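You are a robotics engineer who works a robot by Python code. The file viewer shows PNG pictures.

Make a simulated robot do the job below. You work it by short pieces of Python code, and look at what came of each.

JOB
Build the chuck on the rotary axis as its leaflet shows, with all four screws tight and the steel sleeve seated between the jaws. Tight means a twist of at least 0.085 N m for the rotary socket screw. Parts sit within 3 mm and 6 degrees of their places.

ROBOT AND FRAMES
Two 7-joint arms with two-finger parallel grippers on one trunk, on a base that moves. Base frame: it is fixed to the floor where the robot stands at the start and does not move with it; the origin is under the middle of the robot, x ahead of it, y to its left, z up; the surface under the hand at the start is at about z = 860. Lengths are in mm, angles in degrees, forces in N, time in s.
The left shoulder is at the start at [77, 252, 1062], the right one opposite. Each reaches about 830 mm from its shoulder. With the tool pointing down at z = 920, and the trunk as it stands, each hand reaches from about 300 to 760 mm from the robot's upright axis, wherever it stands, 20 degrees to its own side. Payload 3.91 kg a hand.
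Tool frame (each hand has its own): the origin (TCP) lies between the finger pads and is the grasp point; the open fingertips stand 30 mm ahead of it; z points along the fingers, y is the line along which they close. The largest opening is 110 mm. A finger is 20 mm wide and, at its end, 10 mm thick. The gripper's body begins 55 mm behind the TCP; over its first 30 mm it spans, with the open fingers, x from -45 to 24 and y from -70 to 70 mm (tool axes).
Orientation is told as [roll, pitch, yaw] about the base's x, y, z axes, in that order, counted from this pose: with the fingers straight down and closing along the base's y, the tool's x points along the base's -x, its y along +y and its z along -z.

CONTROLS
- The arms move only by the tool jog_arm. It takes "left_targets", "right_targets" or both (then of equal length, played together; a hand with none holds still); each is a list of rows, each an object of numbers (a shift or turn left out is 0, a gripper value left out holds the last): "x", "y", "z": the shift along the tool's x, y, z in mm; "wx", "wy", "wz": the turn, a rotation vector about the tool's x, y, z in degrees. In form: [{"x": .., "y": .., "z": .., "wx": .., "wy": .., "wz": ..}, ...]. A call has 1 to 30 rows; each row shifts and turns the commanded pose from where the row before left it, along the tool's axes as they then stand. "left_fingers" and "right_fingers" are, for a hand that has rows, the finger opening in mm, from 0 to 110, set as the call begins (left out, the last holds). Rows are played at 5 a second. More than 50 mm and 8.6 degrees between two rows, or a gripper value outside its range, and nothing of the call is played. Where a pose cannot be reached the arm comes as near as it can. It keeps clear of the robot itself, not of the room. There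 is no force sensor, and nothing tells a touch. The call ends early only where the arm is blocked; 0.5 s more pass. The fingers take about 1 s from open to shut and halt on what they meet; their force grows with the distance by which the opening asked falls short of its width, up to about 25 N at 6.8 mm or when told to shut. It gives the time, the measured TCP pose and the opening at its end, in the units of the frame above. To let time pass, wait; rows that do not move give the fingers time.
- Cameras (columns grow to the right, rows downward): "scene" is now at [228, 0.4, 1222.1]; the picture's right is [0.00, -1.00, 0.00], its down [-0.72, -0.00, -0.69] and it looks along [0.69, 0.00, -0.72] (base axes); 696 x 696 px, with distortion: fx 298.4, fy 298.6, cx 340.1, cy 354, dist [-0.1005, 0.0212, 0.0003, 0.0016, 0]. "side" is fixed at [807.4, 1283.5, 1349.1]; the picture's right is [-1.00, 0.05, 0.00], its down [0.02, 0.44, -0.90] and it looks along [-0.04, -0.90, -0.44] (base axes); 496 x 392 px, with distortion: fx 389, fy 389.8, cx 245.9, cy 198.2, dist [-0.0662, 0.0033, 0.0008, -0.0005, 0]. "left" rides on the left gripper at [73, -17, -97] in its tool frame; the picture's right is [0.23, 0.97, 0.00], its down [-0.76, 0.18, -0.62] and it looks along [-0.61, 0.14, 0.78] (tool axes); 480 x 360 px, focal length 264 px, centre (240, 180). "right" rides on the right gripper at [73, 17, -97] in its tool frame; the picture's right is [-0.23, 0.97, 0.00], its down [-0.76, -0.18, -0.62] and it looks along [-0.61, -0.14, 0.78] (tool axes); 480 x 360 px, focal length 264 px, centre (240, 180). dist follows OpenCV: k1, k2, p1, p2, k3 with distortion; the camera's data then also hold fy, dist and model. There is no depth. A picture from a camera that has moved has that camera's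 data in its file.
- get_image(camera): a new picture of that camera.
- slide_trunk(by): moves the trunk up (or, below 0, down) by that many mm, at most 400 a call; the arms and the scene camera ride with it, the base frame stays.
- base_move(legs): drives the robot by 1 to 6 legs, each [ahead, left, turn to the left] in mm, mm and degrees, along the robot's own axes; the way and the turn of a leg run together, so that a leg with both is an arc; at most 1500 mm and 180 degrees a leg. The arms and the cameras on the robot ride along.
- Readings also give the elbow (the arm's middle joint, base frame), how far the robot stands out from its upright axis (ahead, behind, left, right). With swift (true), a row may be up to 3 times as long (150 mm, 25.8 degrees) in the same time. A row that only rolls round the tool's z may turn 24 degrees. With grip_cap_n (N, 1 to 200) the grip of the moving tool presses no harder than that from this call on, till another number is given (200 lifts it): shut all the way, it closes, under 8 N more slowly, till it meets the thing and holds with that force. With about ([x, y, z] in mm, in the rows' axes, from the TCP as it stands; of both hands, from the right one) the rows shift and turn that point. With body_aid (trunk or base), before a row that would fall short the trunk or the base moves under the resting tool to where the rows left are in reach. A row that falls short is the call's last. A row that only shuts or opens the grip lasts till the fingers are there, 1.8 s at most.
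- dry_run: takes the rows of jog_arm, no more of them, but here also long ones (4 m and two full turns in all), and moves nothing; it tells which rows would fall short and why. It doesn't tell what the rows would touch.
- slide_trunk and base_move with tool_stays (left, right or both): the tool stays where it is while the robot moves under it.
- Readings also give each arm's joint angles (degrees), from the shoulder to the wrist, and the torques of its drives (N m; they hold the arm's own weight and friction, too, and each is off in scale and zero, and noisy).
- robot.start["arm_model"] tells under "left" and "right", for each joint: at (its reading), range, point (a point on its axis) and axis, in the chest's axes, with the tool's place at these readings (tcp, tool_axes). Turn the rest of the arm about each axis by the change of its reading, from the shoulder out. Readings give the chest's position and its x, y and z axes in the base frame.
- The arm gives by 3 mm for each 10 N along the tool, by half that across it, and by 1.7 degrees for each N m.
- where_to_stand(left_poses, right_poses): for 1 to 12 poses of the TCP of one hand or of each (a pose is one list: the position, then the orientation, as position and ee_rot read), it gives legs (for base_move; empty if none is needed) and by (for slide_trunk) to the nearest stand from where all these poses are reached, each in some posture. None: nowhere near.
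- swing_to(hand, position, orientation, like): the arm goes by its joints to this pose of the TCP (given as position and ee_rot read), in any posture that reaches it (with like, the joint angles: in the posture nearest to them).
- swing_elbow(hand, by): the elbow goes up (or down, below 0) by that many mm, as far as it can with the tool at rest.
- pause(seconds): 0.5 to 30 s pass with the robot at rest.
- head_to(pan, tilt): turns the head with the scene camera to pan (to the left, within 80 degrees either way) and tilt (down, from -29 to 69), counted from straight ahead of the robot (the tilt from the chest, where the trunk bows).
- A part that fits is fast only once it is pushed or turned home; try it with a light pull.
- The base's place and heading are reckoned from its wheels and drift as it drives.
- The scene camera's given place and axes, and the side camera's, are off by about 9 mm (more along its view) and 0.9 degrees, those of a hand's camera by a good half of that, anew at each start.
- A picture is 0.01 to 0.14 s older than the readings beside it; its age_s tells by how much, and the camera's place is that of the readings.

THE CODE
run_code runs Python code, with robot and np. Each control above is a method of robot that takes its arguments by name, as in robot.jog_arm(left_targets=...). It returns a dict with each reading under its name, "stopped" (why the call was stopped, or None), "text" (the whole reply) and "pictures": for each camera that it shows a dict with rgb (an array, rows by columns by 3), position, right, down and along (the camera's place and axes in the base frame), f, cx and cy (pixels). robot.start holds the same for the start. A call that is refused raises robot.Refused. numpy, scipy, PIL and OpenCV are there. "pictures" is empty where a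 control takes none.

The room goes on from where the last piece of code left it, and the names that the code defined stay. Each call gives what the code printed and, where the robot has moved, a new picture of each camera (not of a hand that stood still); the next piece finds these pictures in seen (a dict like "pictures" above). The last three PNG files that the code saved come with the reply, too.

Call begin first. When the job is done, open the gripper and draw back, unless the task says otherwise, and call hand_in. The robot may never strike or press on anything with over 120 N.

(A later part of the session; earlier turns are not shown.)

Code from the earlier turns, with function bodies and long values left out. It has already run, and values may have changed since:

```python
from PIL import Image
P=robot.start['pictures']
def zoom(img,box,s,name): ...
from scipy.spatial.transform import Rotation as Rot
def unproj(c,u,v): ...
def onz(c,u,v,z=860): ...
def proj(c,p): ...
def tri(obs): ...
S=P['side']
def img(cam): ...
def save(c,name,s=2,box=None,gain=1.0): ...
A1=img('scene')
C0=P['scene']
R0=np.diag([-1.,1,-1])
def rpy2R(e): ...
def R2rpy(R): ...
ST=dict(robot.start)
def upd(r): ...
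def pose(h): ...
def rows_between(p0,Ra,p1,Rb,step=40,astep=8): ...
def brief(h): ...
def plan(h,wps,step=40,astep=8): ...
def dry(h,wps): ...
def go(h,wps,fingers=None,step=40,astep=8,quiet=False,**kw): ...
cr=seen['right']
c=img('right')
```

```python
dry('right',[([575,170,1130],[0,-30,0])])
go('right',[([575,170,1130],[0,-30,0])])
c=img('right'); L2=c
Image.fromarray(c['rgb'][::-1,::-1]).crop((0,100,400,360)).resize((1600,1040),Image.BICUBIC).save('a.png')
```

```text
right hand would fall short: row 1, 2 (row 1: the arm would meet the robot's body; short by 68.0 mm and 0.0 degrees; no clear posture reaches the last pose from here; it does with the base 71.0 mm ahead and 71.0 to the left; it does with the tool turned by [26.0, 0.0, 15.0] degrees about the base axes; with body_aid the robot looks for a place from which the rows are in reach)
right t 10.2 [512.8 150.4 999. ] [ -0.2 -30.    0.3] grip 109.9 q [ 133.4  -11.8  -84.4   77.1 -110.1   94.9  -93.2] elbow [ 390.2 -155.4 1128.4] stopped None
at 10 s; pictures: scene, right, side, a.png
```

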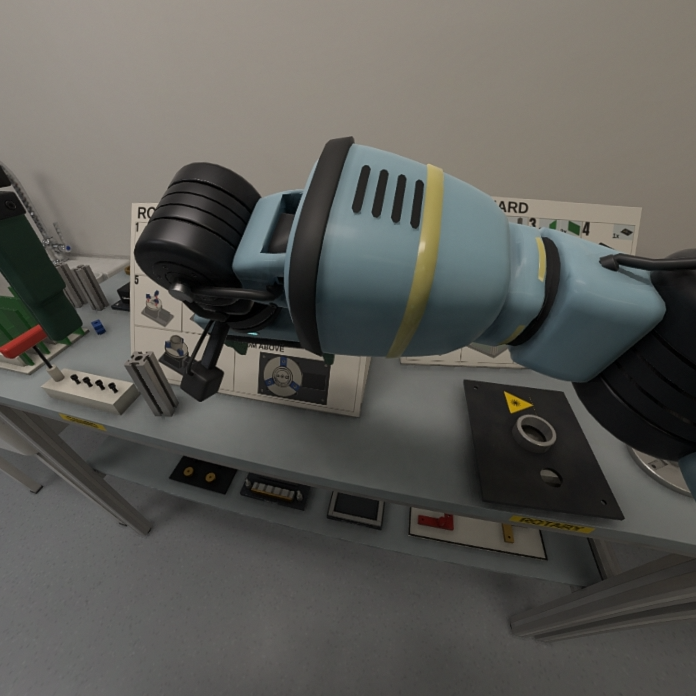

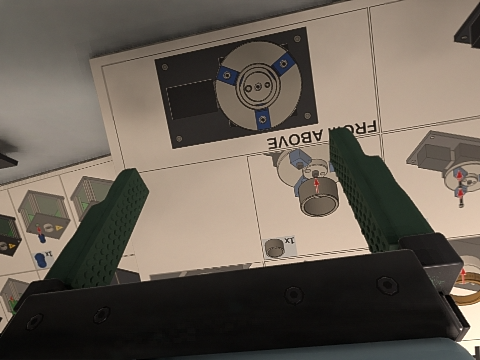

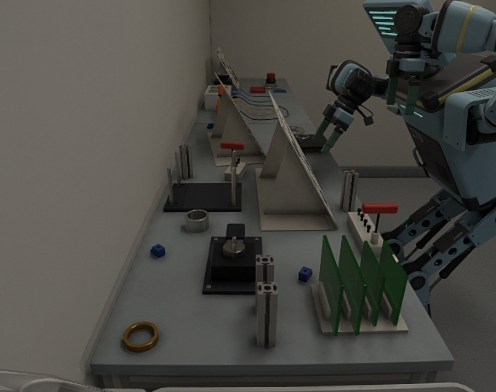

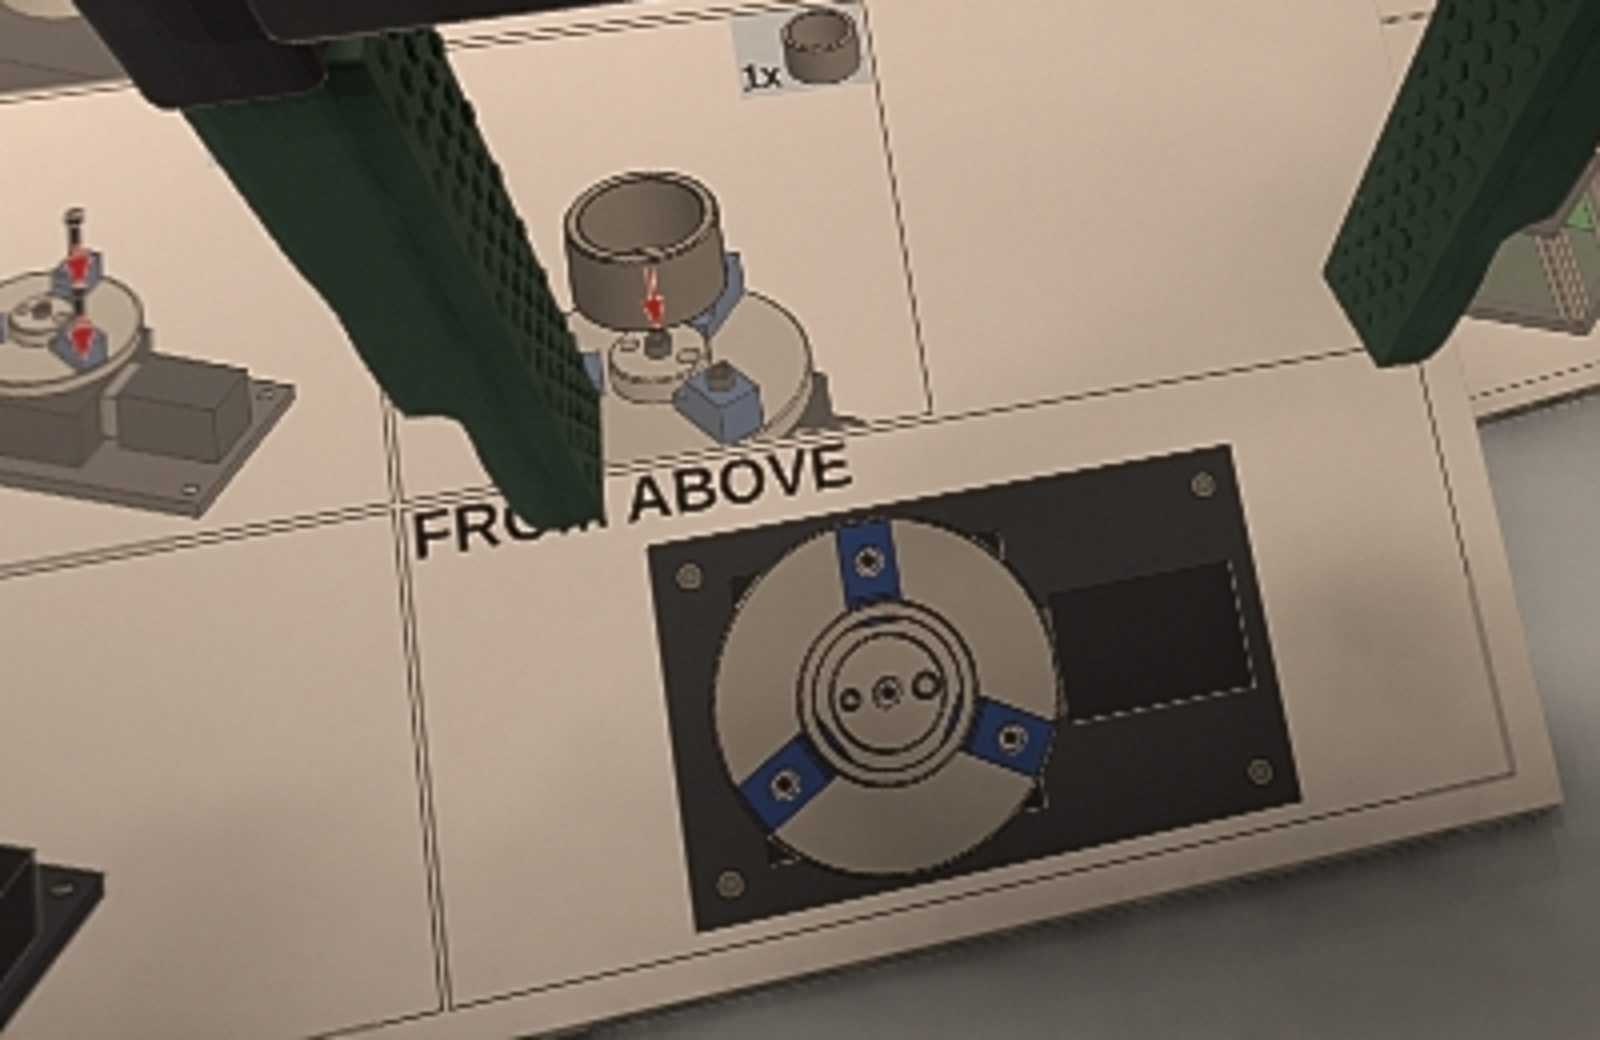

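```python
print(ST['text'])
def go(h,wps,fingers=None,step=40,astep=8,quiet=False,check=True,**kw):
    rows=plan(h,wps,step,astep)
    if check:
        rr=rows if len(rows)<=30 else plan(h,wps,step=100,astep=20)
        t=robot.dry_run(**{h+'_targets':rr[:30]})['text']
        if 'every row is in reach' not in t:
            print('NOT MOVED:',t); raise RuntimeError('reach')
    for i in range(0,len(rows),30):
        a={h+'_targets':rows[i:i+30]}
        if fingers is not None: a[h+'_fingers']=fingers
        r=upd(robot.jog_arm(**a,**kw))
        if r['stopped']: print('STOPPED',r['stopped']);break
    e=np.linalg.norm(pose(h)[0]-np.array(wps[-1][0]))
    if e>3: print('!! off target by',round(e,1), r['text'][:200] if e>8 else '')
    if not quiet: brief(h)
    return r
go('right',[([470,60,1000],[0,-30,0]),([480,-100,1100],[0,-30,0])])
```

```text
time_s: 10.2
left_position: [355.8, 294.4, 1152.6]
left_ee_rot: [0.0, 0.1, 0.0]
left_grip_width: 109.8
left_joint angles: [23.3, 128.7, 43.5, 114.7, -42.1, 97.0, -133.7]
left_joint torques: [7.78, 7.98, 5.14, -4.76, -0.01, -0.02, 0.02]
left_elbow: [132.0, 499.5, 1281.4]
right_position: [512.8, 150.4, 999.0]
right_ee_rot: [-0.2, -30.0, 0.3]
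right_grip_width: 109.9
right_joint angles: [133.4, -11.8, -84.4, 77.1, -110.1, 94.9, -93.2]
right_joint torques: [16.96, 2.78, 7.92, -1.11, -0.61, -0.06, 0.09]
right_elbow: [390.2, -155.4, 1128.4]
right hand out of reach, approached as far as the arm can: row 1 (row 1: the arm would meet the robot's body; short by 27.0 mm and 0.0 degrees)
right joints allow a turn about the tool's z of: [150.0, 0.0]
trunk travel left (down, up): [-330.0, 184.0]
robot x, y, heading: [-0.2, 0.2, -0.2]
stands out: [538.0, 311.0, 579.0, 317.0]
chest position: [59.9, -0.5, 1075.1]
chest axes: [[0.847, 0.0, -0.5316], [0.0, 1.0, 0.0], [0.5316, 0.0, 0.847]]
head pan, tilt: [10.1, 39.9]
right t 12.2 [ 479.5  -99.6 1101.5] [ -0.1 -30.    0.3] grip 109.9 q [143.9  30.8 -77.8 114.3 -92.9 100.  -97.8] elbow [ 352.5 -394.9 1189.8] stopped None
at 12 s; pictures: scene, right, side
```

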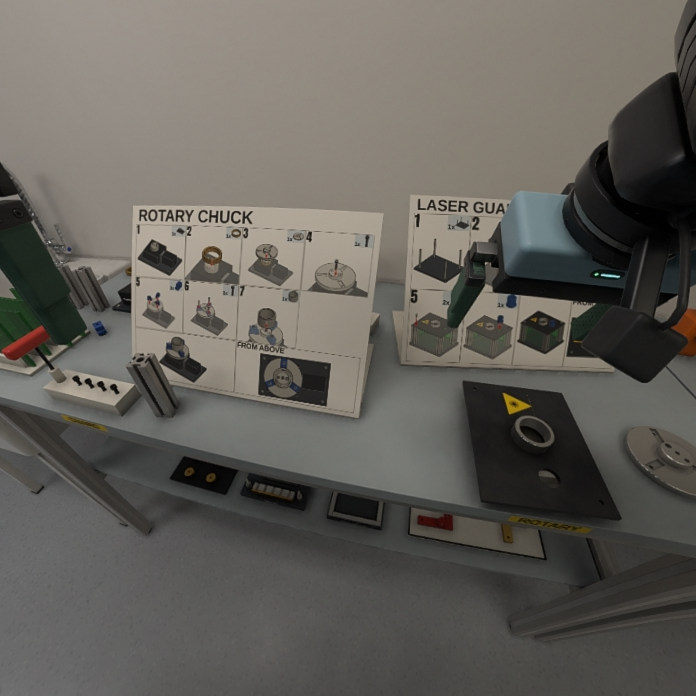

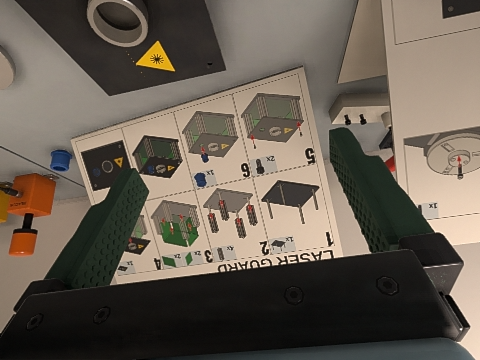

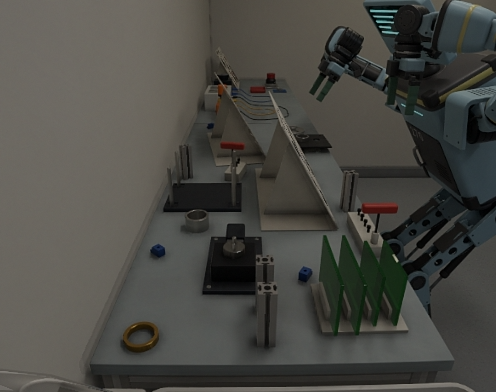

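```python
r=upd(robot.base_move(legs=[[0,400,0]])); print(r['text'])
go('right',[([560,330,1110],[0,-30,0])])
c=img('right'); L2=c
Image.fromarray(c['rgb'][::-1,::-1]).crop((40,100,440,360)).resize((1600,1040),Image.BICUBIC).save('a.png')
```

```text
time_s: 16.1
left_position: [352.8, 699.1, 1152.8]
left_ee_rot: [-0.1, 0.1, 0.0]
left_grip_width: 109.8
left_joint angles: [22.9, 128.5, 43.2, 115.2, -42.4, 96.5, -133.6]
left_joint torques: [7.84, 8.01, 5.29, -4.65, 0.06, 0.03, 0.01]
left_elbow: [129.7, 905.0, 1284.4]
right_position: [479.6, 305.2, 1103.4]
right_ee_rot: [-0.2, -30.0, 0.3]
right_grip_width: 109.9
right_joint angles: [144.0, 30.6, -77.9, 114.2, -93.0, 100.1, -97.7]
right_joint torques: [15.22, 0.51, 7.76, -3.24, -0.51, 0.03, 0.03]
right_elbow: [348.7, 6.1, 1185.8]
trunk travel left (down, up): [-331.0, 183.0]
robot x, y, heading: [-1.6, 404.0, -0.1]
stands out: [505.0, 310.0, 580.0, 462.0]
chest position: [56.5, 405.1, 1079.6]
chest axes: [[0.8491, 0.0001, -0.5282], [-0.0004, 1.0, -0.0005], [0.5282, 0.0007, 0.8491]]
head pan, tilt: [10.1, 39.9]
right t 17.2 [ 558.   328.3 1109.1] [ -0.2 -29.8   0.4] grip 109.9 q [ 143.    22.9  -80.    95.1  -97.8   97.2 -109.3] elbow [ 368.7   51.4 1182.1] stopped None
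at 17 s; pictures: scene, right, left, side, a.png
```

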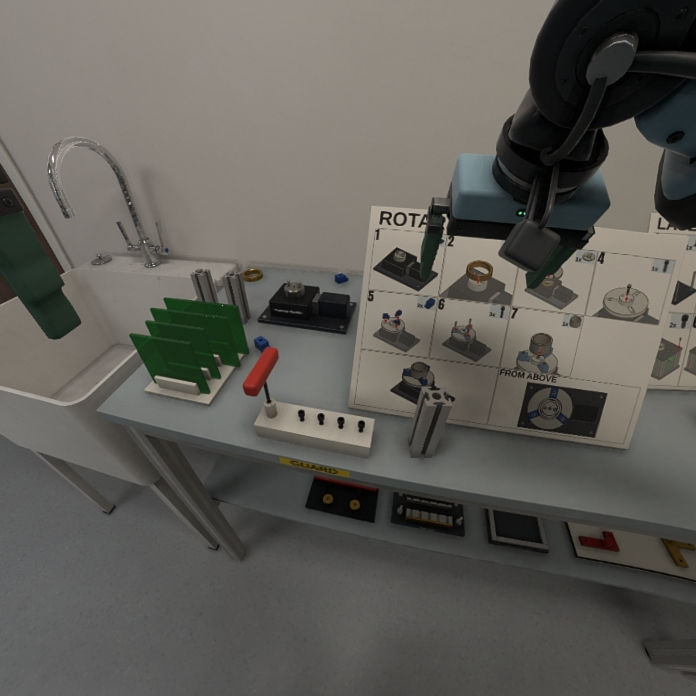

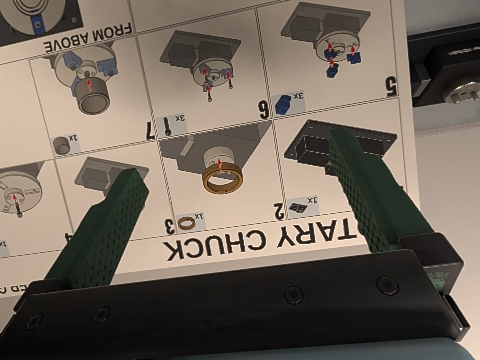

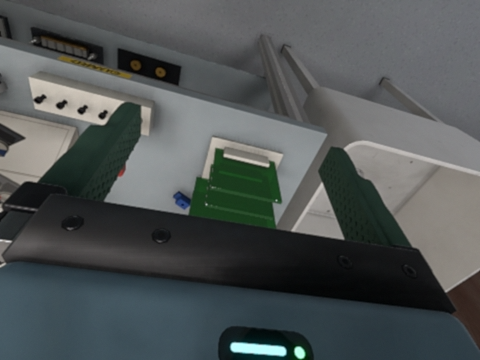

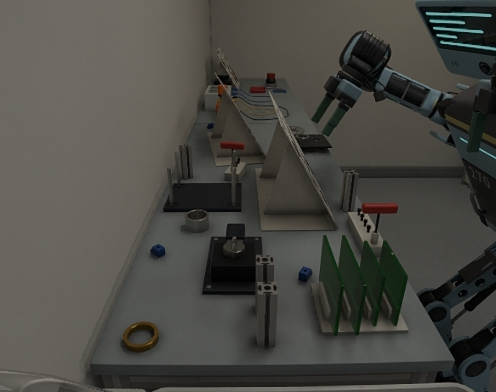

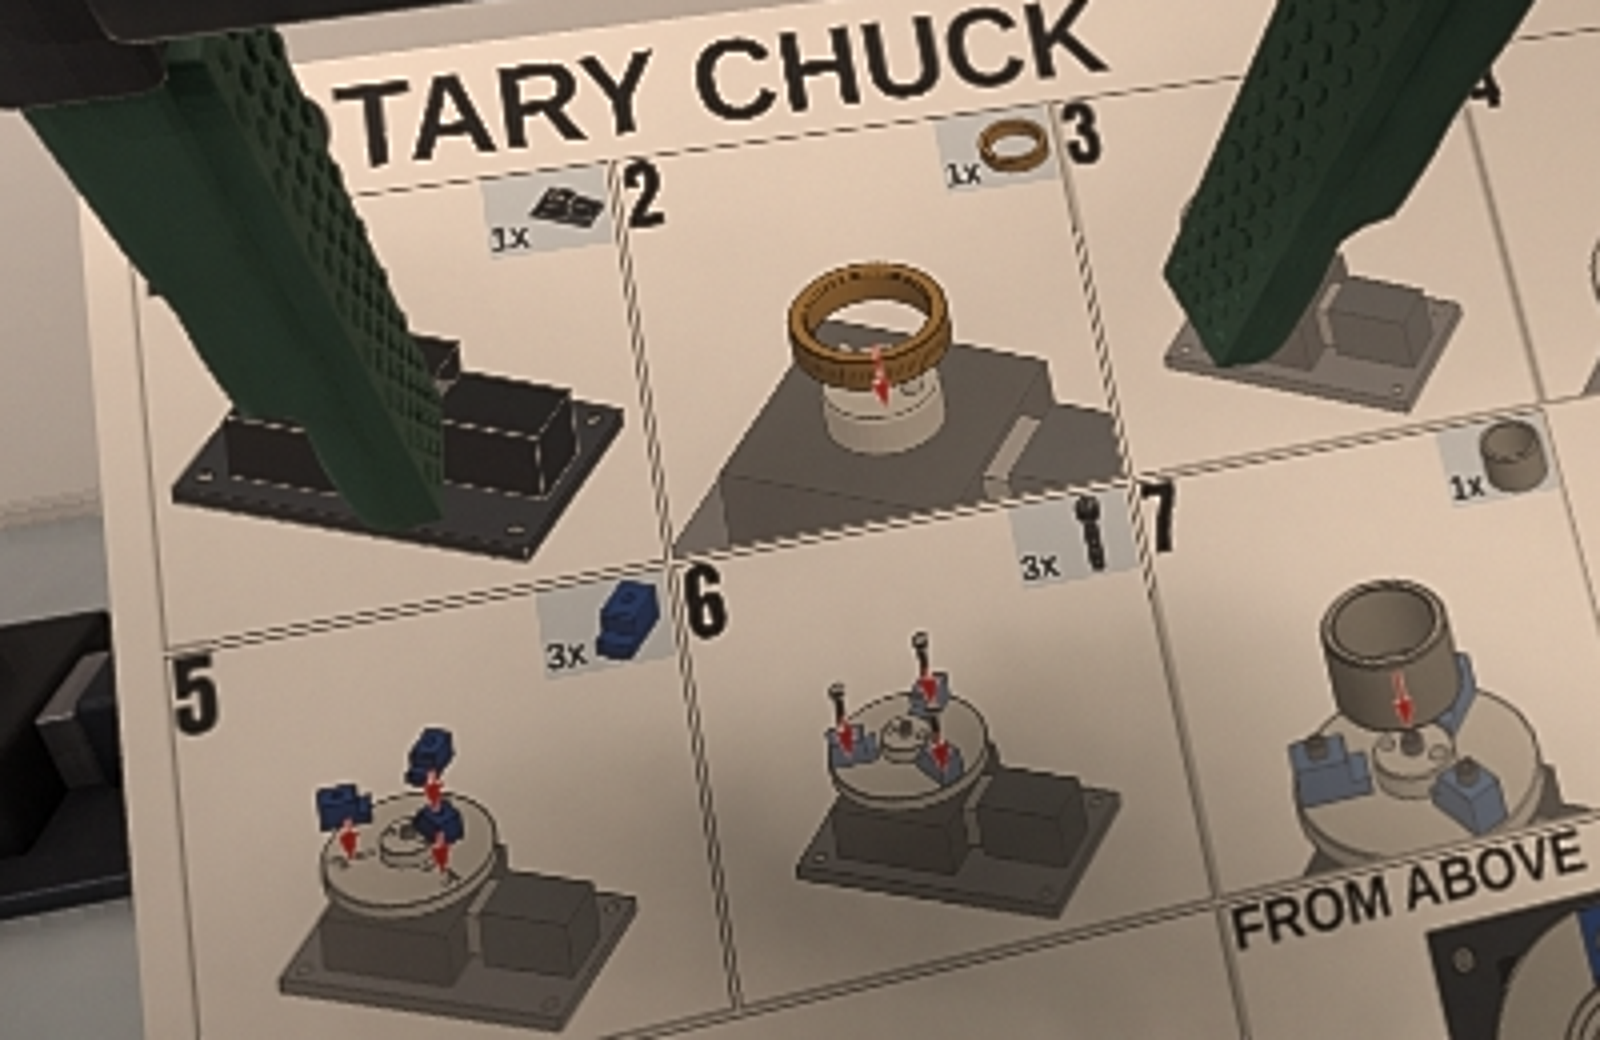

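```python
SC1=seen['scene']
go('right',[([580,160,1130],[0,-30,0])])
c=img('right'); L3=c
Image.fromarray(c['rgb'][::-1,::-1]).crop((100,110,400,330)).resize((1500,1100),Image.BICUBIC).save('a.png')
save(SC1,'b.png',5,(120,240,400,480),gain=1.3)
```

```text
right t 18.8 [ 579.5  159.4 1129.6] [ -0.2 -30.1  -0.1] grip 109.9 q [ 143.1   44.4  -78.1   96.6  -96.    96.2 -128.7] elbow [ 312.7  -61.1 1162.1] stopped None
at 19 s; pictures: scene, right, side, a.png, b.png
```

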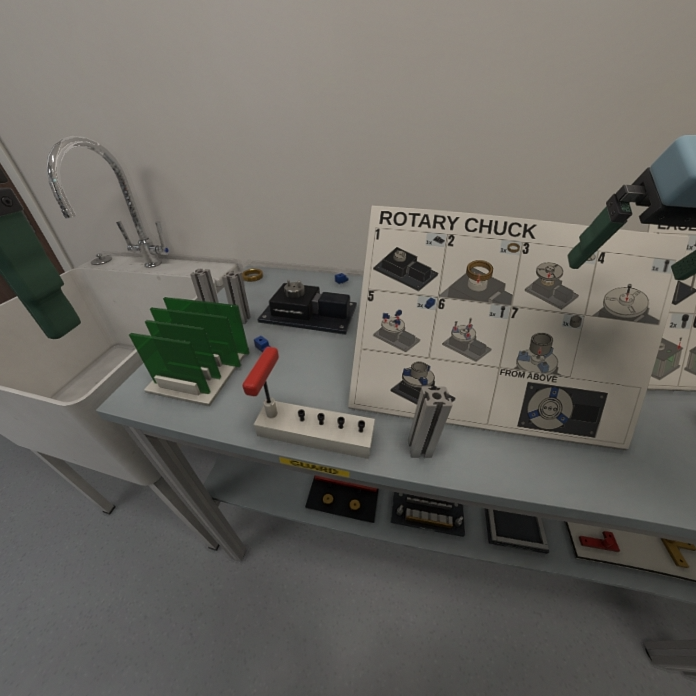

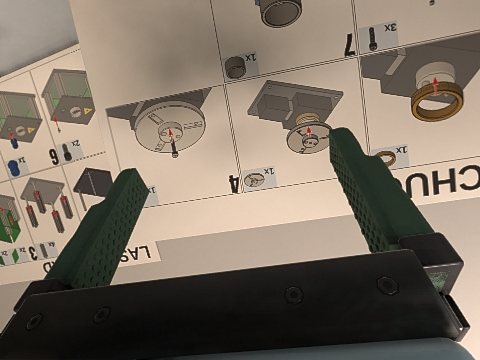

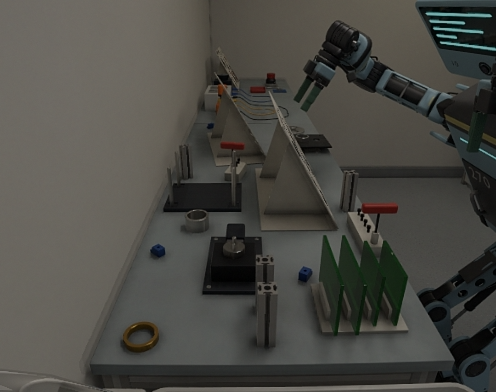

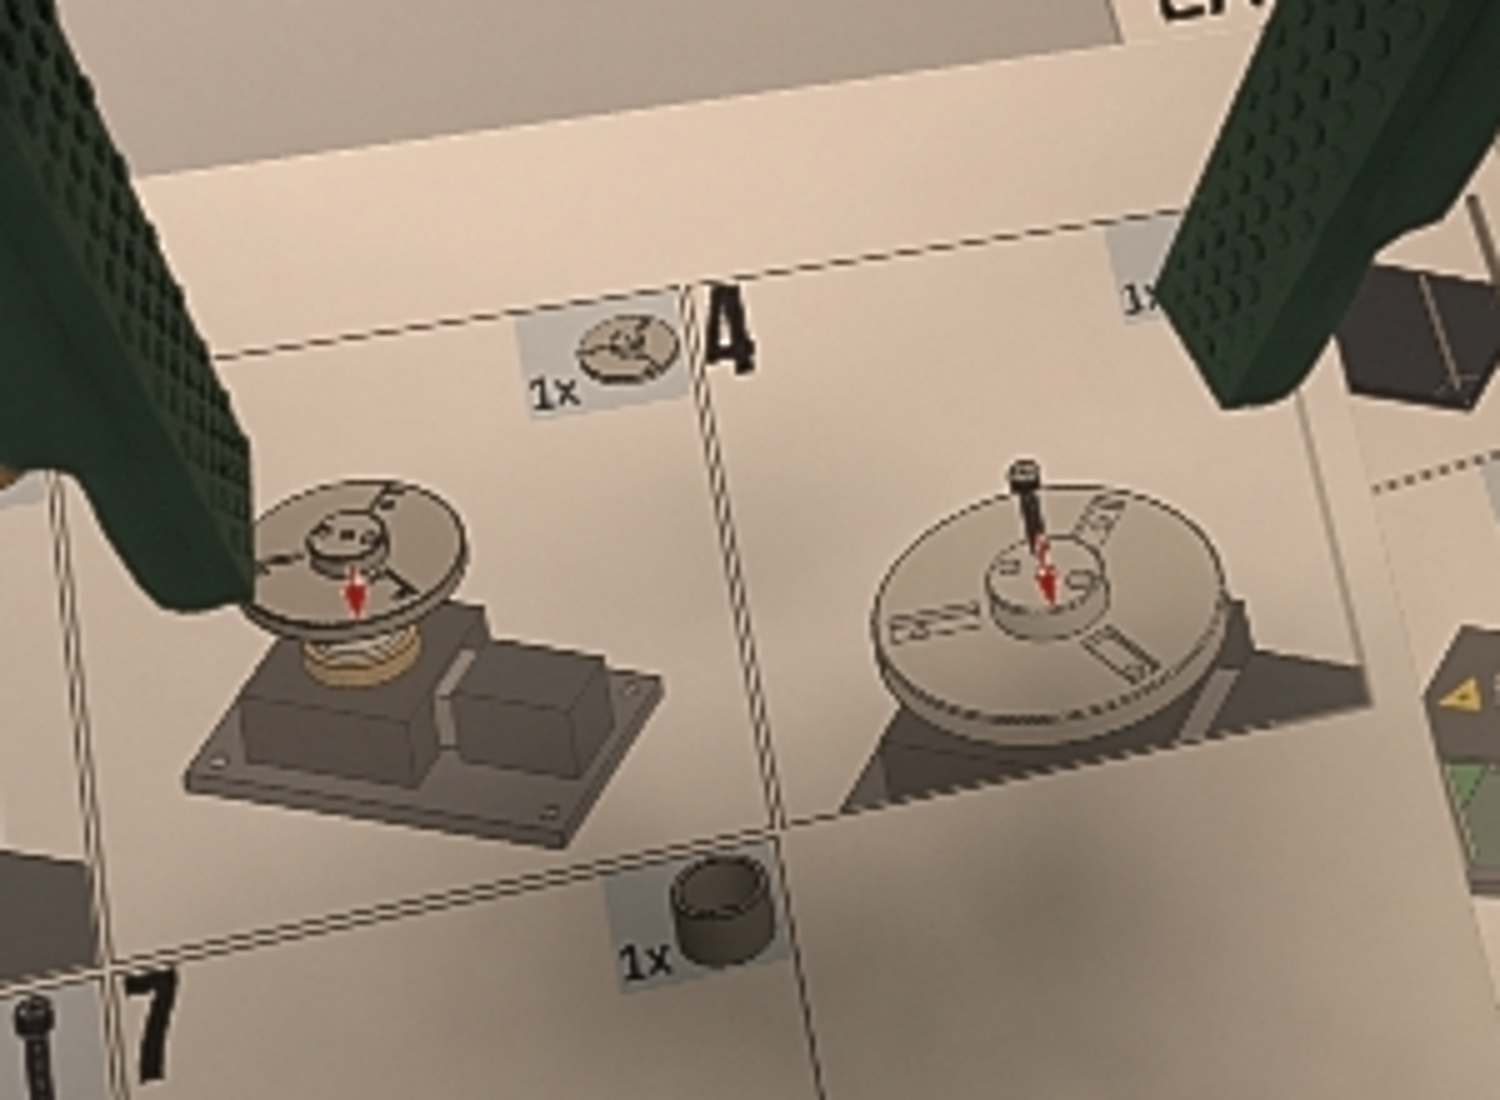

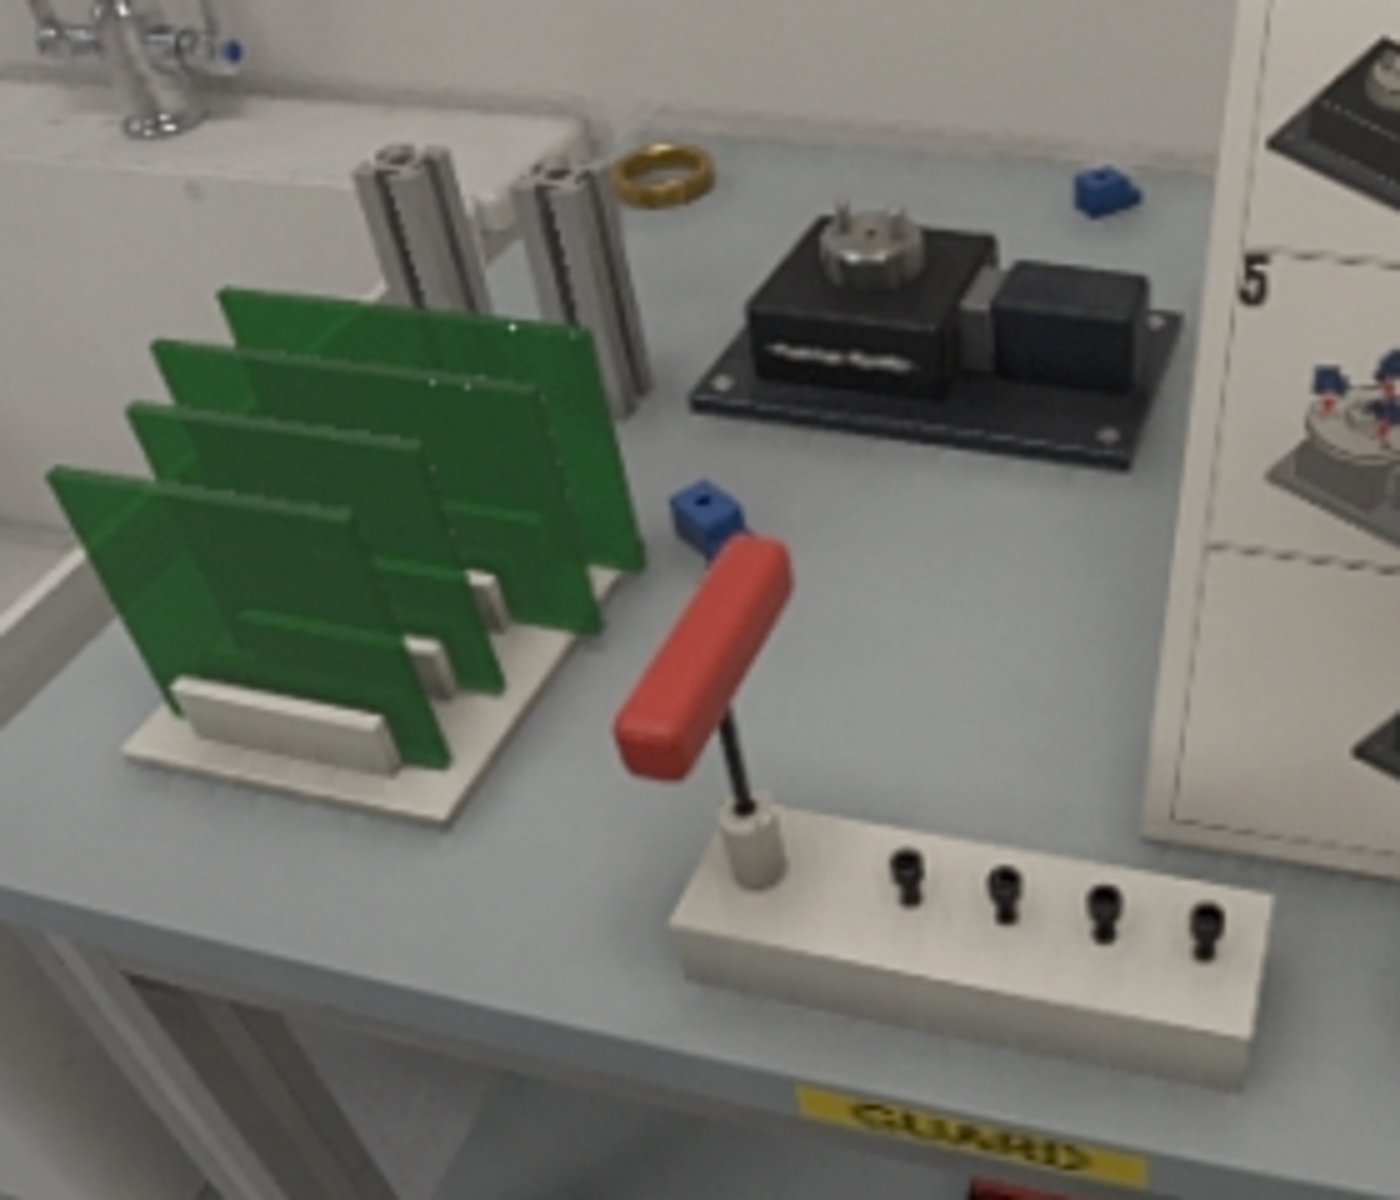

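```python
SC2=seen['scene']
dry('right',[([560,160,1230],[0,-20,0]),([700,160,1230],[0,-10,0])])
go('right',[([560,160,1230],[0,-20,0]),([700,160,1230],[0,-10,0])])
c=img('right'); V1=c
def show(c,name,s=3,box=None,gain=1.0):
    save(c,name,s,box,gain)
show(c,'a.png',3,gain=1.2)
```

```text
right hand would fall short: row 2 (row 2: joint 7 at its end (1 is at the shoulder); short by 45.0 mm and 3.0 degrees; no clear posture reaches the last pose from here; it does with the base 100.0 mm ahead and 0.0 to the left and the trunk moved by 150.0; it does with the tool turned by [0.0, -30.0, 0.0] degrees about the base axes; with body_aid the robot looks for a place from which the rows are in reach)
NOT MOVED: right hand would fall short: row 6, 7 (row 6: joint 7 at its end (1 is at the shoulder); short by 9.0 mm and 1.0 degrees; no clear posture reaches the last pose from here; it does with the base 100.0 mm ahead and 0.0 to the left and the trunk moved by 150.0; it does with the tool turned by [0.0, -30.0, 0.0] degrees about the base axes; with body_aid the robot looks for a place from which the rows are in reach)
Traceback (most recent call last):
  File "code11", line 4, in <module>
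    go('right',[([560,160,1230],[0,-20,0]),([700,160,1230],[0,-10,0])])
    ~~^^^^^^^^^^^^^^^^^^^^^^^^^^^^^^^^^^^^^^^^^^^^^^^^^^^^^^^^^^^^^^^^^
  File "code8", line 10, in go
    print('NOT MOVED:',t); raise RuntimeError('reach')
                           ^^^^^^^^^^^^^^^^^^^^^^^^^^^
RuntimeError: reach
at 19 s; pictures: scene, side
```

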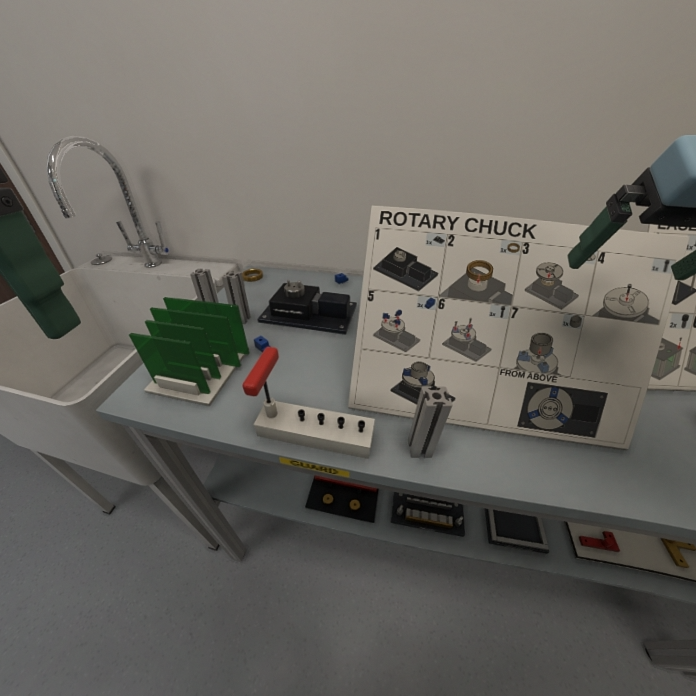

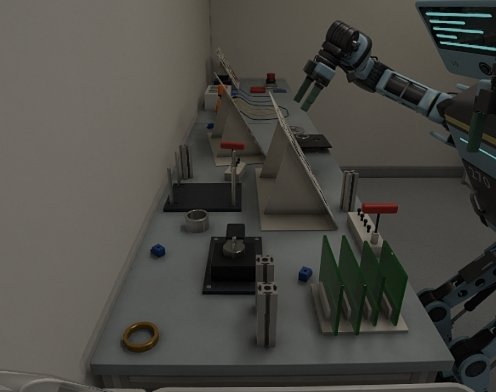

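```python
go('right',[([520,200,1150],[0,-20,0])])
r=upd(robot.slide_trunk(by=180)); print(r['text'])
AM=robot.start['arm_model']
def fk_chest(h,q,allp=False):
    m=AM[h];R=np.eye(3);t=np.zeros(3);pts=[];axs=[]
    for i in range(7):
        a=np.array(m['axis'][i]);a=a/np.linalg.norm(a);p=np.array(m['point'][i])
        pts.append(R@p+t);axs.append(R@a)
        Ri=Rot.from_rotvec(a*np.radians(q[i]-m['at'][i])).as_matrix()
        t=R@(p-Ri@p)+t;R=R@Ri
    p=R@np.array(m['tcp'])+t;Rt=R@np.array(m['tool_axes']).T
    return (p,Rt,np.array(pts),np.array(axs)) if allp else (p,Rt)
def chest(): return np.array(ST['chest position']),np.array(ST['chest axes']).T
def fk(h,q,ch=None):
    cp,cR=ch or chest();p,R,pts,axs=fk_chest(h,q,True);return cp+cR@p,cR@R,cp+pts@cR.T,axs@cR.T
for h in('left','right'):
    p,R,pts,_=fk(h,ST[h+'_joint angles']);print(p,R2rpy(R),pose(h)[0]);print(pts)
```

```text
right t 19.6 [ 520.2  200.4 1149.3] [  0.5 -20.3  -0.5] grip 109.9 q [ 146.4   39.8  -75.3   98.2  -84.3  106.3 -120. ] elbow [ 322.3  -40.6 1180.6] stopped None
time_s: 22.4
left_position: [355.5, 698.3, 1329.2]
left_ee_rot: [0.0, 0.4, 0.0]
left_grip_width: 109.8
left_joint angles: [-7.7, 135.5, 41.3, 104.4, -44.1, 92.9, -140.9]
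left_joint torques: [10.86, 7.17, 5.86, -4.85, 0.12, 0.08, 0.04]
left_elbow: [104.2, 872.5, 1484.8]
right_position: [523.4, 201.0, 1326.5]
right_ee_rot: [0.4, -19.7, -0.3]
right_grip_width: 109.9
right_joint angles: [117.0, 32.9, -71.0, 83.4, -93.8, 107.2, -130.0]
right_joint torques: [18.47, -0.06, 7.77, -0.82, -0.16, -0.05, 0.06]
right_elbow: [286.1, -4.7, 1348.8]
trunk travel left (down, up): [-505.0, 9.0]
robot x, y, heading: [-1.5, 403.8, -0.1]
stands out: [548.0, 280.0, 553.0, 486.0]
chest position: [-9.9, 404.1, 1254.5]
chest axes: [[0.9862, 0.0004, -0.1658], [-0.0004, 1.0, 0.0], [0.1658, 0.0, 0.9862]]
head pan, tilt: [10.1, 39.9]
[ 354.7  698.9 1329. ] [ 0.1  0.5 -0. ] [ 355.5  698.3 1329.2]
[[   9.8  586.1 1251.2]
 [   9.7  656.1 1251.2]
 [  30.8  726.1 1319.2]
 [ 105.7  875.3 1484.4]
 [ 194.4  830.2 1510.1]
 [ 356.4  698.7 1519. ]
 [ 355.9  698.8 1464. ]]
[ 522.6  200.6 1326.6] [  0.5 -19.6  -0.4] [ 523.4  201.  1326.5]
[[   9.9  222.1 1251.2]
 [   9.9  152.1 1251.2]
 [  90.    97.9 1276.3]
 [ 288.3   -4.7 1348.9]
 [ 358.1   47.8 1403.1]
 [ 458.7  199.6 1505.6]
 [ 477.2  199.8 1453.8]]
at 22 s; pictures: scene, right, left, side
```

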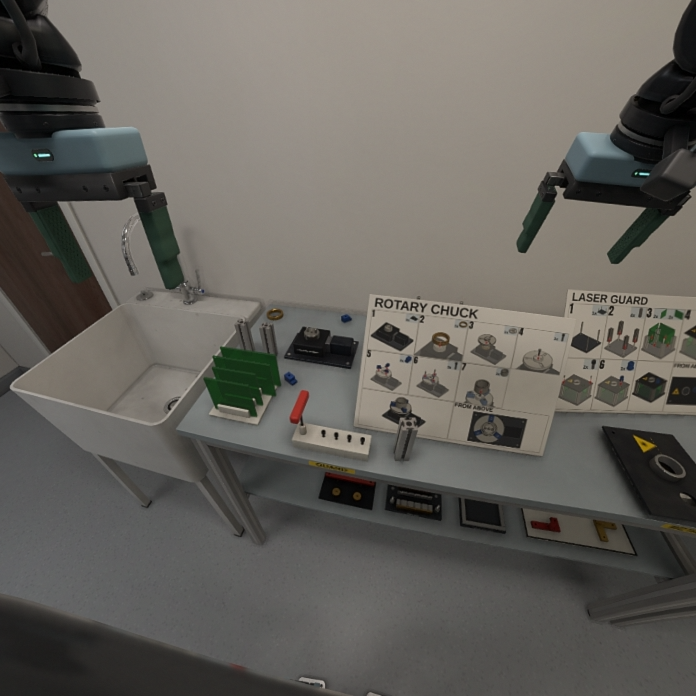

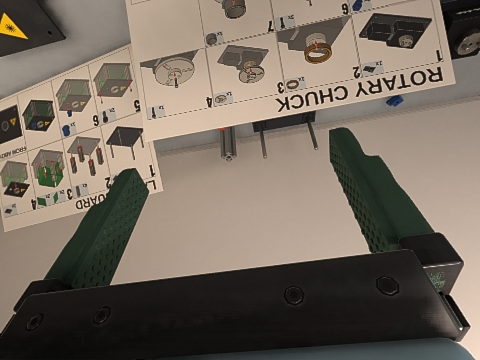

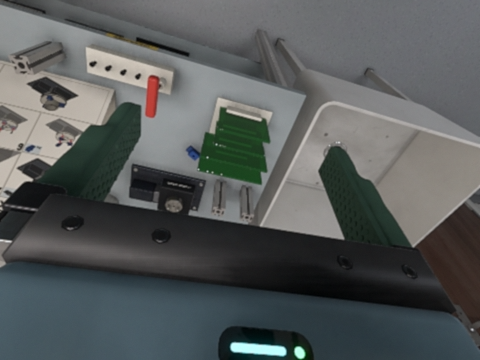

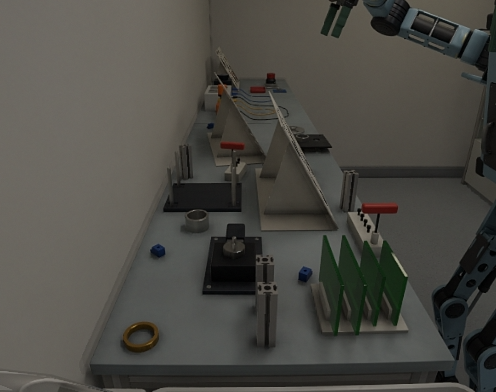

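```python
SC3=seen['scene']
upd(robot.head_to(pan=0,tilt=65)); D1=img('scene'); save(D1,'a.png',2,gain=1.4)
print(D1['position'],D1['along'])
```

```text
[  86.3  404.1 1400.9] [ 0.4  0.  -0.9]
at 24 s; pictures: scene, side, a.png
```

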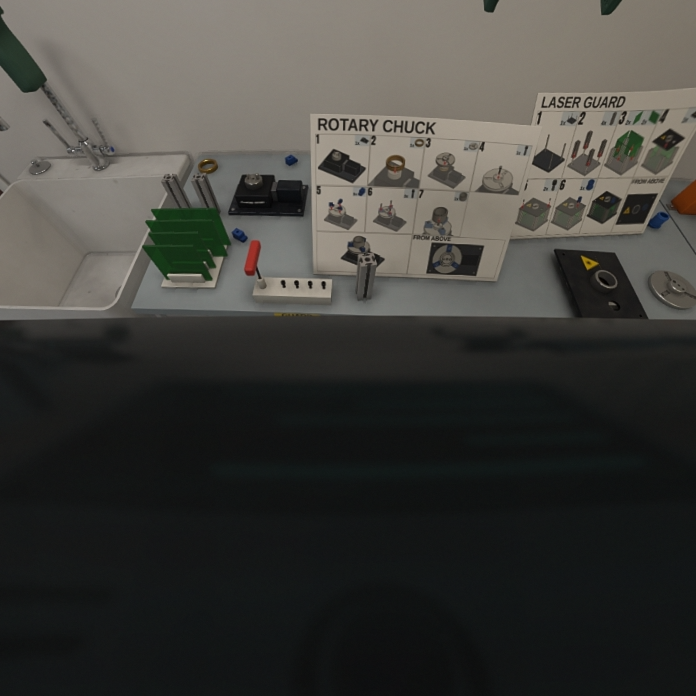

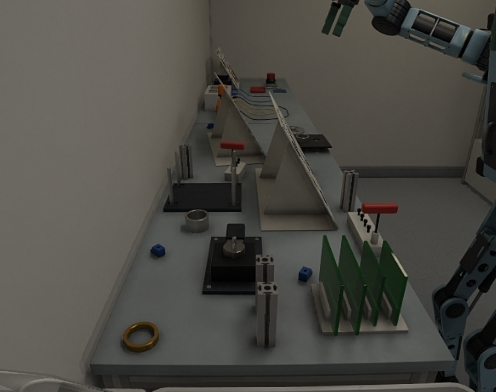

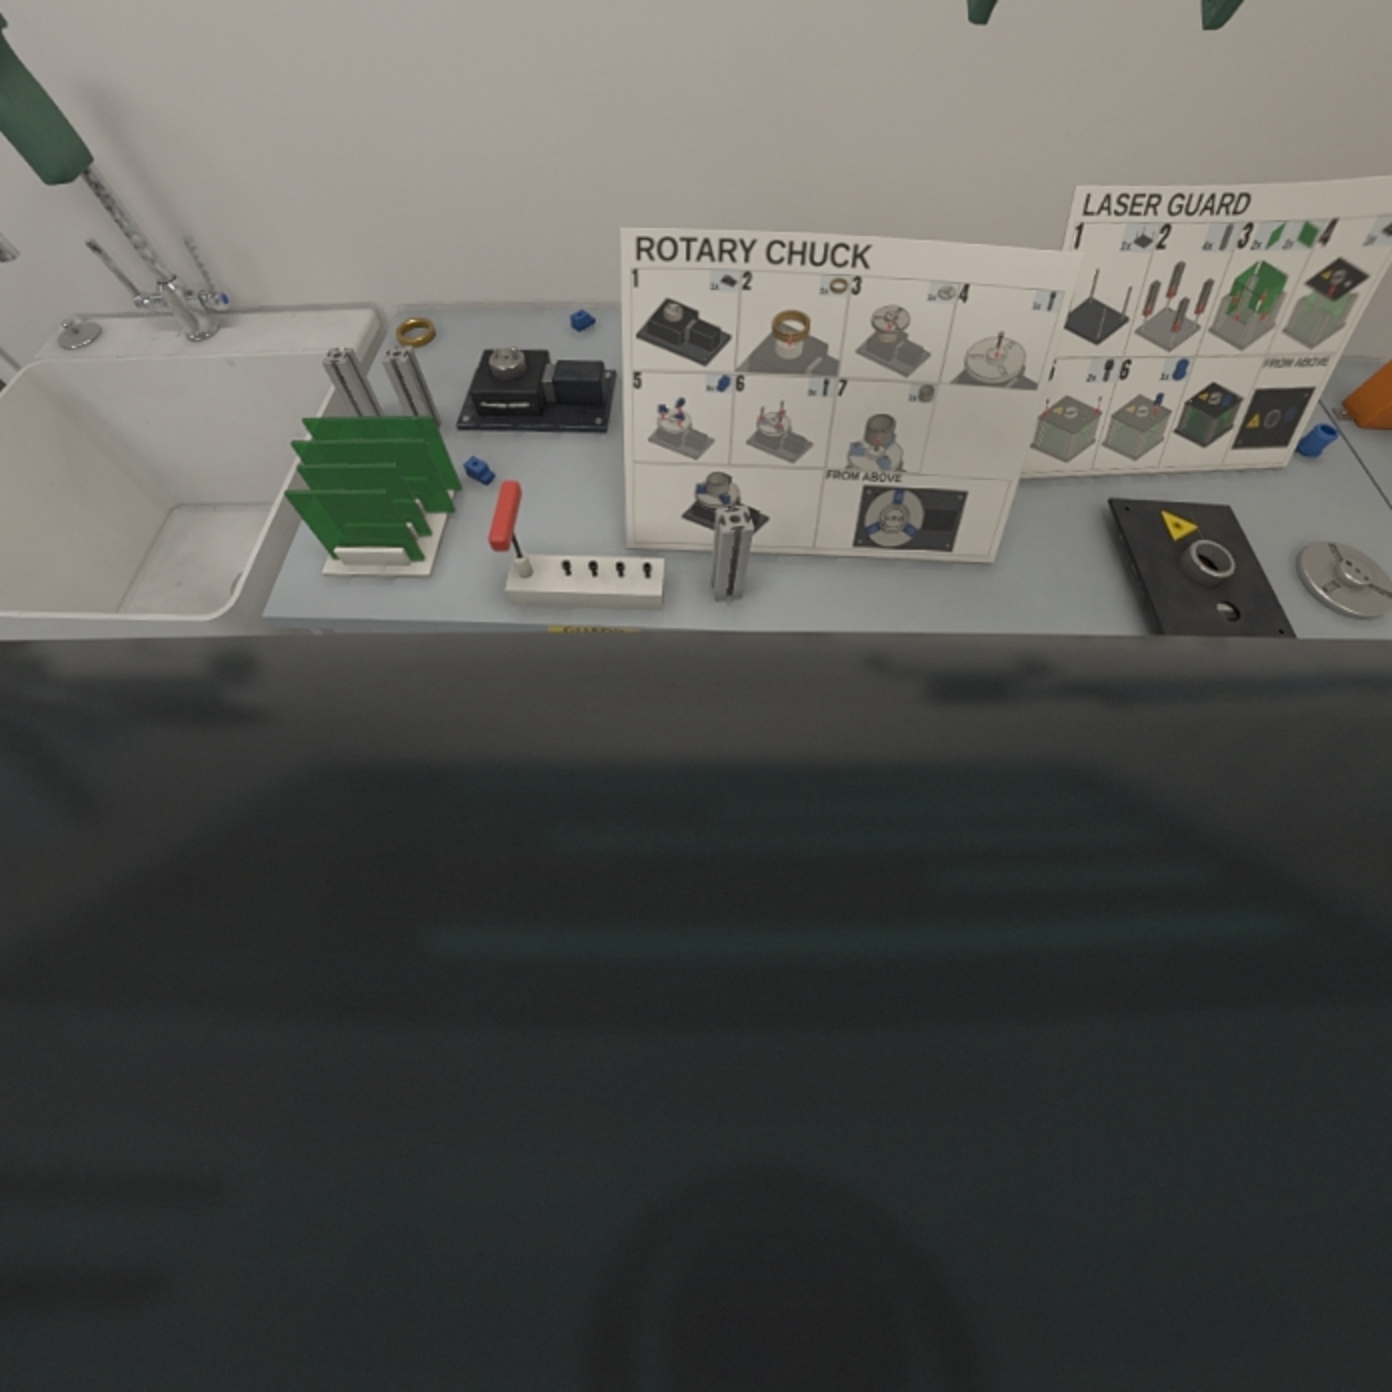

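```python
print('tray',tri([(C0,301,480),(SC1,492,545),(SC3,462,527)]))
print('tray2',tri([(C0,135,469),(SC1,306,509),(SC3,319,502)]))
print('ring',tri([(SC1,253,275),(S,141,335),(D1,208,166)]))
print('jawA',tri([(SC1,340.5,276),(S,158,248),(D1,290.5,158.5)]))
print('jawB',tri([(SC1,260.5,340),(S,305.5,270),(D1,237.5,232.5)]))
print('spindle',tri([(SC1,294,286.6),(S,234,247),(D1,253,179)]))
print('cornerR',tri([(SC1,99,411),(S,453.5,360.5),(D1,132,308)]))
print('knee',tri([(C0,280,690),(S,418,280)]),tri([(C0,410,690),(S,392,252)]))
for v in (670,): print(unproj(C0,280,v))
dry('right',[([420,200,1200],[0,30,0])])
```

```text
tray (array([513.5, 103. , 451.4]), [array([-0.2,  1.7]), array([-0.7, -1.1]), array([ 0.5, -0.6])])
tray2 (array([524.5, 563. , 451.3]), [array([-0.4,  2.3]), array([-0.3,  0.2]), array([ 0.4, -2.1])])
ring (array([960. , 805.4, 869.2]), [array([-0.7, -0. ]), array([-1.7, -2.1]), array([0.1, 1.4])])
jawA (array([969.7, 553.5, 876.9]), [array([-0.7,  1. ]), array([-1.6, -2.8]), array([-0.3,  1.4])])
jawB (array([659.8, 658.3, 879.2]), [array([-0.7,  0.3]), array([-1.1, -1. ]), array([-0.1,  0.7])])
spindle (array([803. , 629.6, 923.6]), [array([-1.1,  0.9]), array([-1.9, -2.6]), array([-0.2,  1.6])])
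cornerR (array([456.8, 880.8, 855.6]), [array([ 0.2, -1.8]), array([1.7, 0.6]), array([1.2, 0.6])])
knee (array([101.6, 124.6, 408.2]), [array([-5.3, 12.6]), array([-5. , -0.4])]) (array([  98.1, -131.6,  366.9]), [array([-2.6, 11.8]), array([-4.1, -0.7])])
[-0.1  0.1 -1. ]
every row is in reach
at 24 s; pictures: scene, side
```

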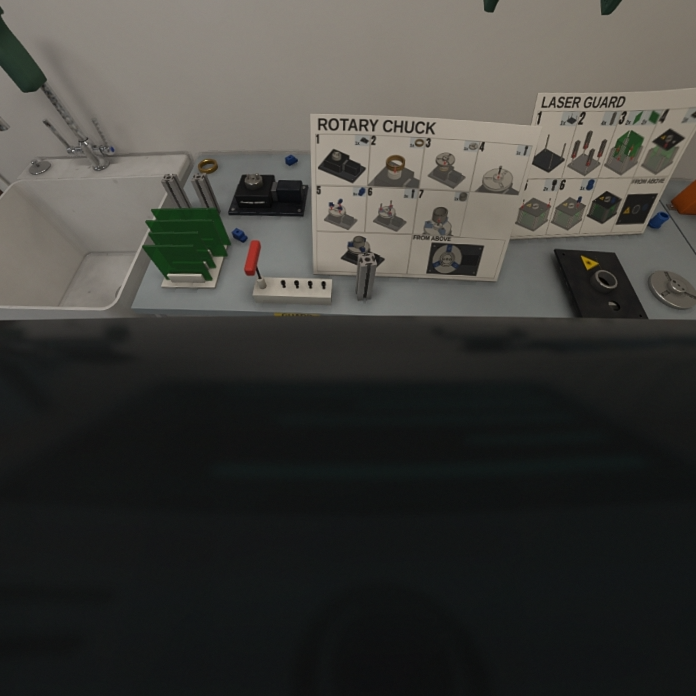

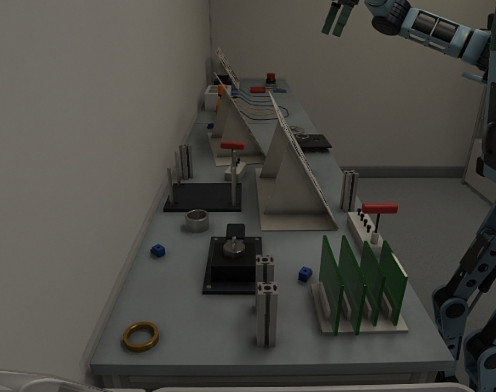

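```python
go('right',[([420,200,1200],[0,30,0])])
c=img('right'); show(c,'a.png',3,gain=1.4); B1=c
upd(robot.head_to(pan=0,tilt=40));
```

```text
right t 25.5 [ 419.7  201.  1200.5] [-0.1 29.9  0.1] grip 109.9 q [ 120.    33.4 -102.6   82.5  -50.   111.  -128.1] elbow [ 285.8   -7.1 1347.2] stopped None
Traceback (most recent call last):
  File "code15", line 3, in <module>
    c=img('right'); show(c,'a.png',3,gain=1.4); B1=c
                    ^^^^
NameError: name 'show' is not defined
at 25 s; pictures: scene, right, side
```

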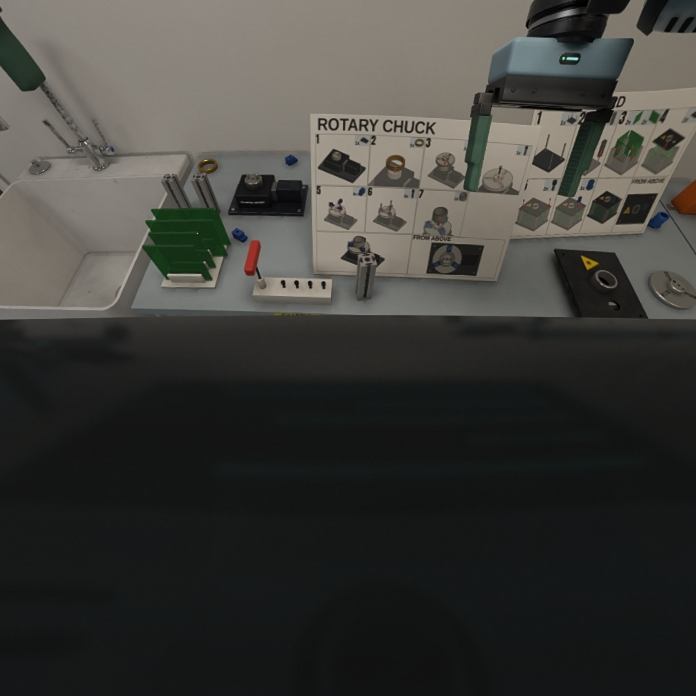

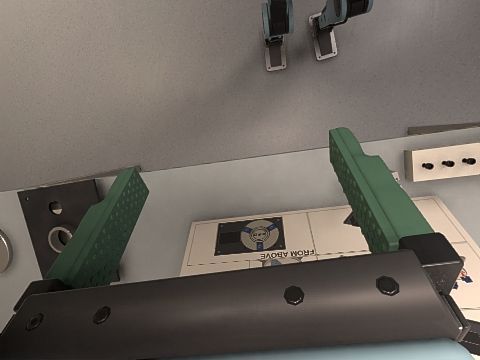

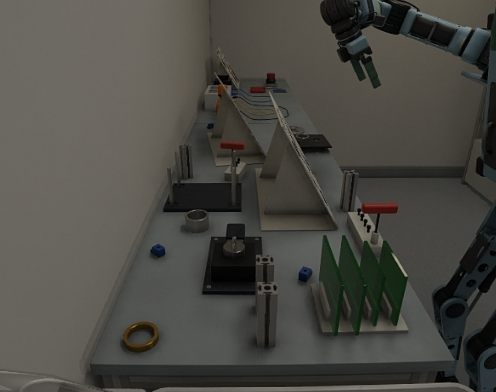

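```python
show=save
B1=seen['right']
print('toes',onz(B1,275,70,10),onz(B1,327,58,10))
def ony(c,u,v,y):
    d=unproj(c,u,v); o=np.array(c['position']); return o+d*(y-o[1])/d[1]
save(S,'a.png',4,(300,0,496,330),gain=1.6)
for uv in[(385,105),(402,120),(412,150),(438,182),(385,245),(405,272)]:
    print(uv,ony(S,*uv,-130),ony(S,*uv,0),ony(S,*uv,130))
upd(robot.head_to(pan=0,tilt=40));
```

```text
toes [110.  291.7  10. ] [110.5 529.2  10. ]
(385, 105) [ 217.4 -130.  1024.8] [ 271.7    0.  1054.6] [ 326.   130.  1084.5]
(402, 120) [ 141.4 -130.   967.5] [ 202.7    0.  1002.6] [ 263.9  130.  1037.7]
(412, 150) [  79.  -130.   846.3] [146.    0.  892.5] [213.  130.  938.8]
(438, 182) [ -61.3 -130.   705.3] [ 18.6   0.  764.5] [ 98.5 130.  823.7]
(385, 245) [ 118.  -130.   402.5] [181.4   0.  489.5] [244.8 130.  576.6]
(405, 272) [  -4.7 -130.   248.5] [ 70.    0.  349.7] [144.7 130.  450.9]
at 27 s; pictures: scene, side, a.png
```

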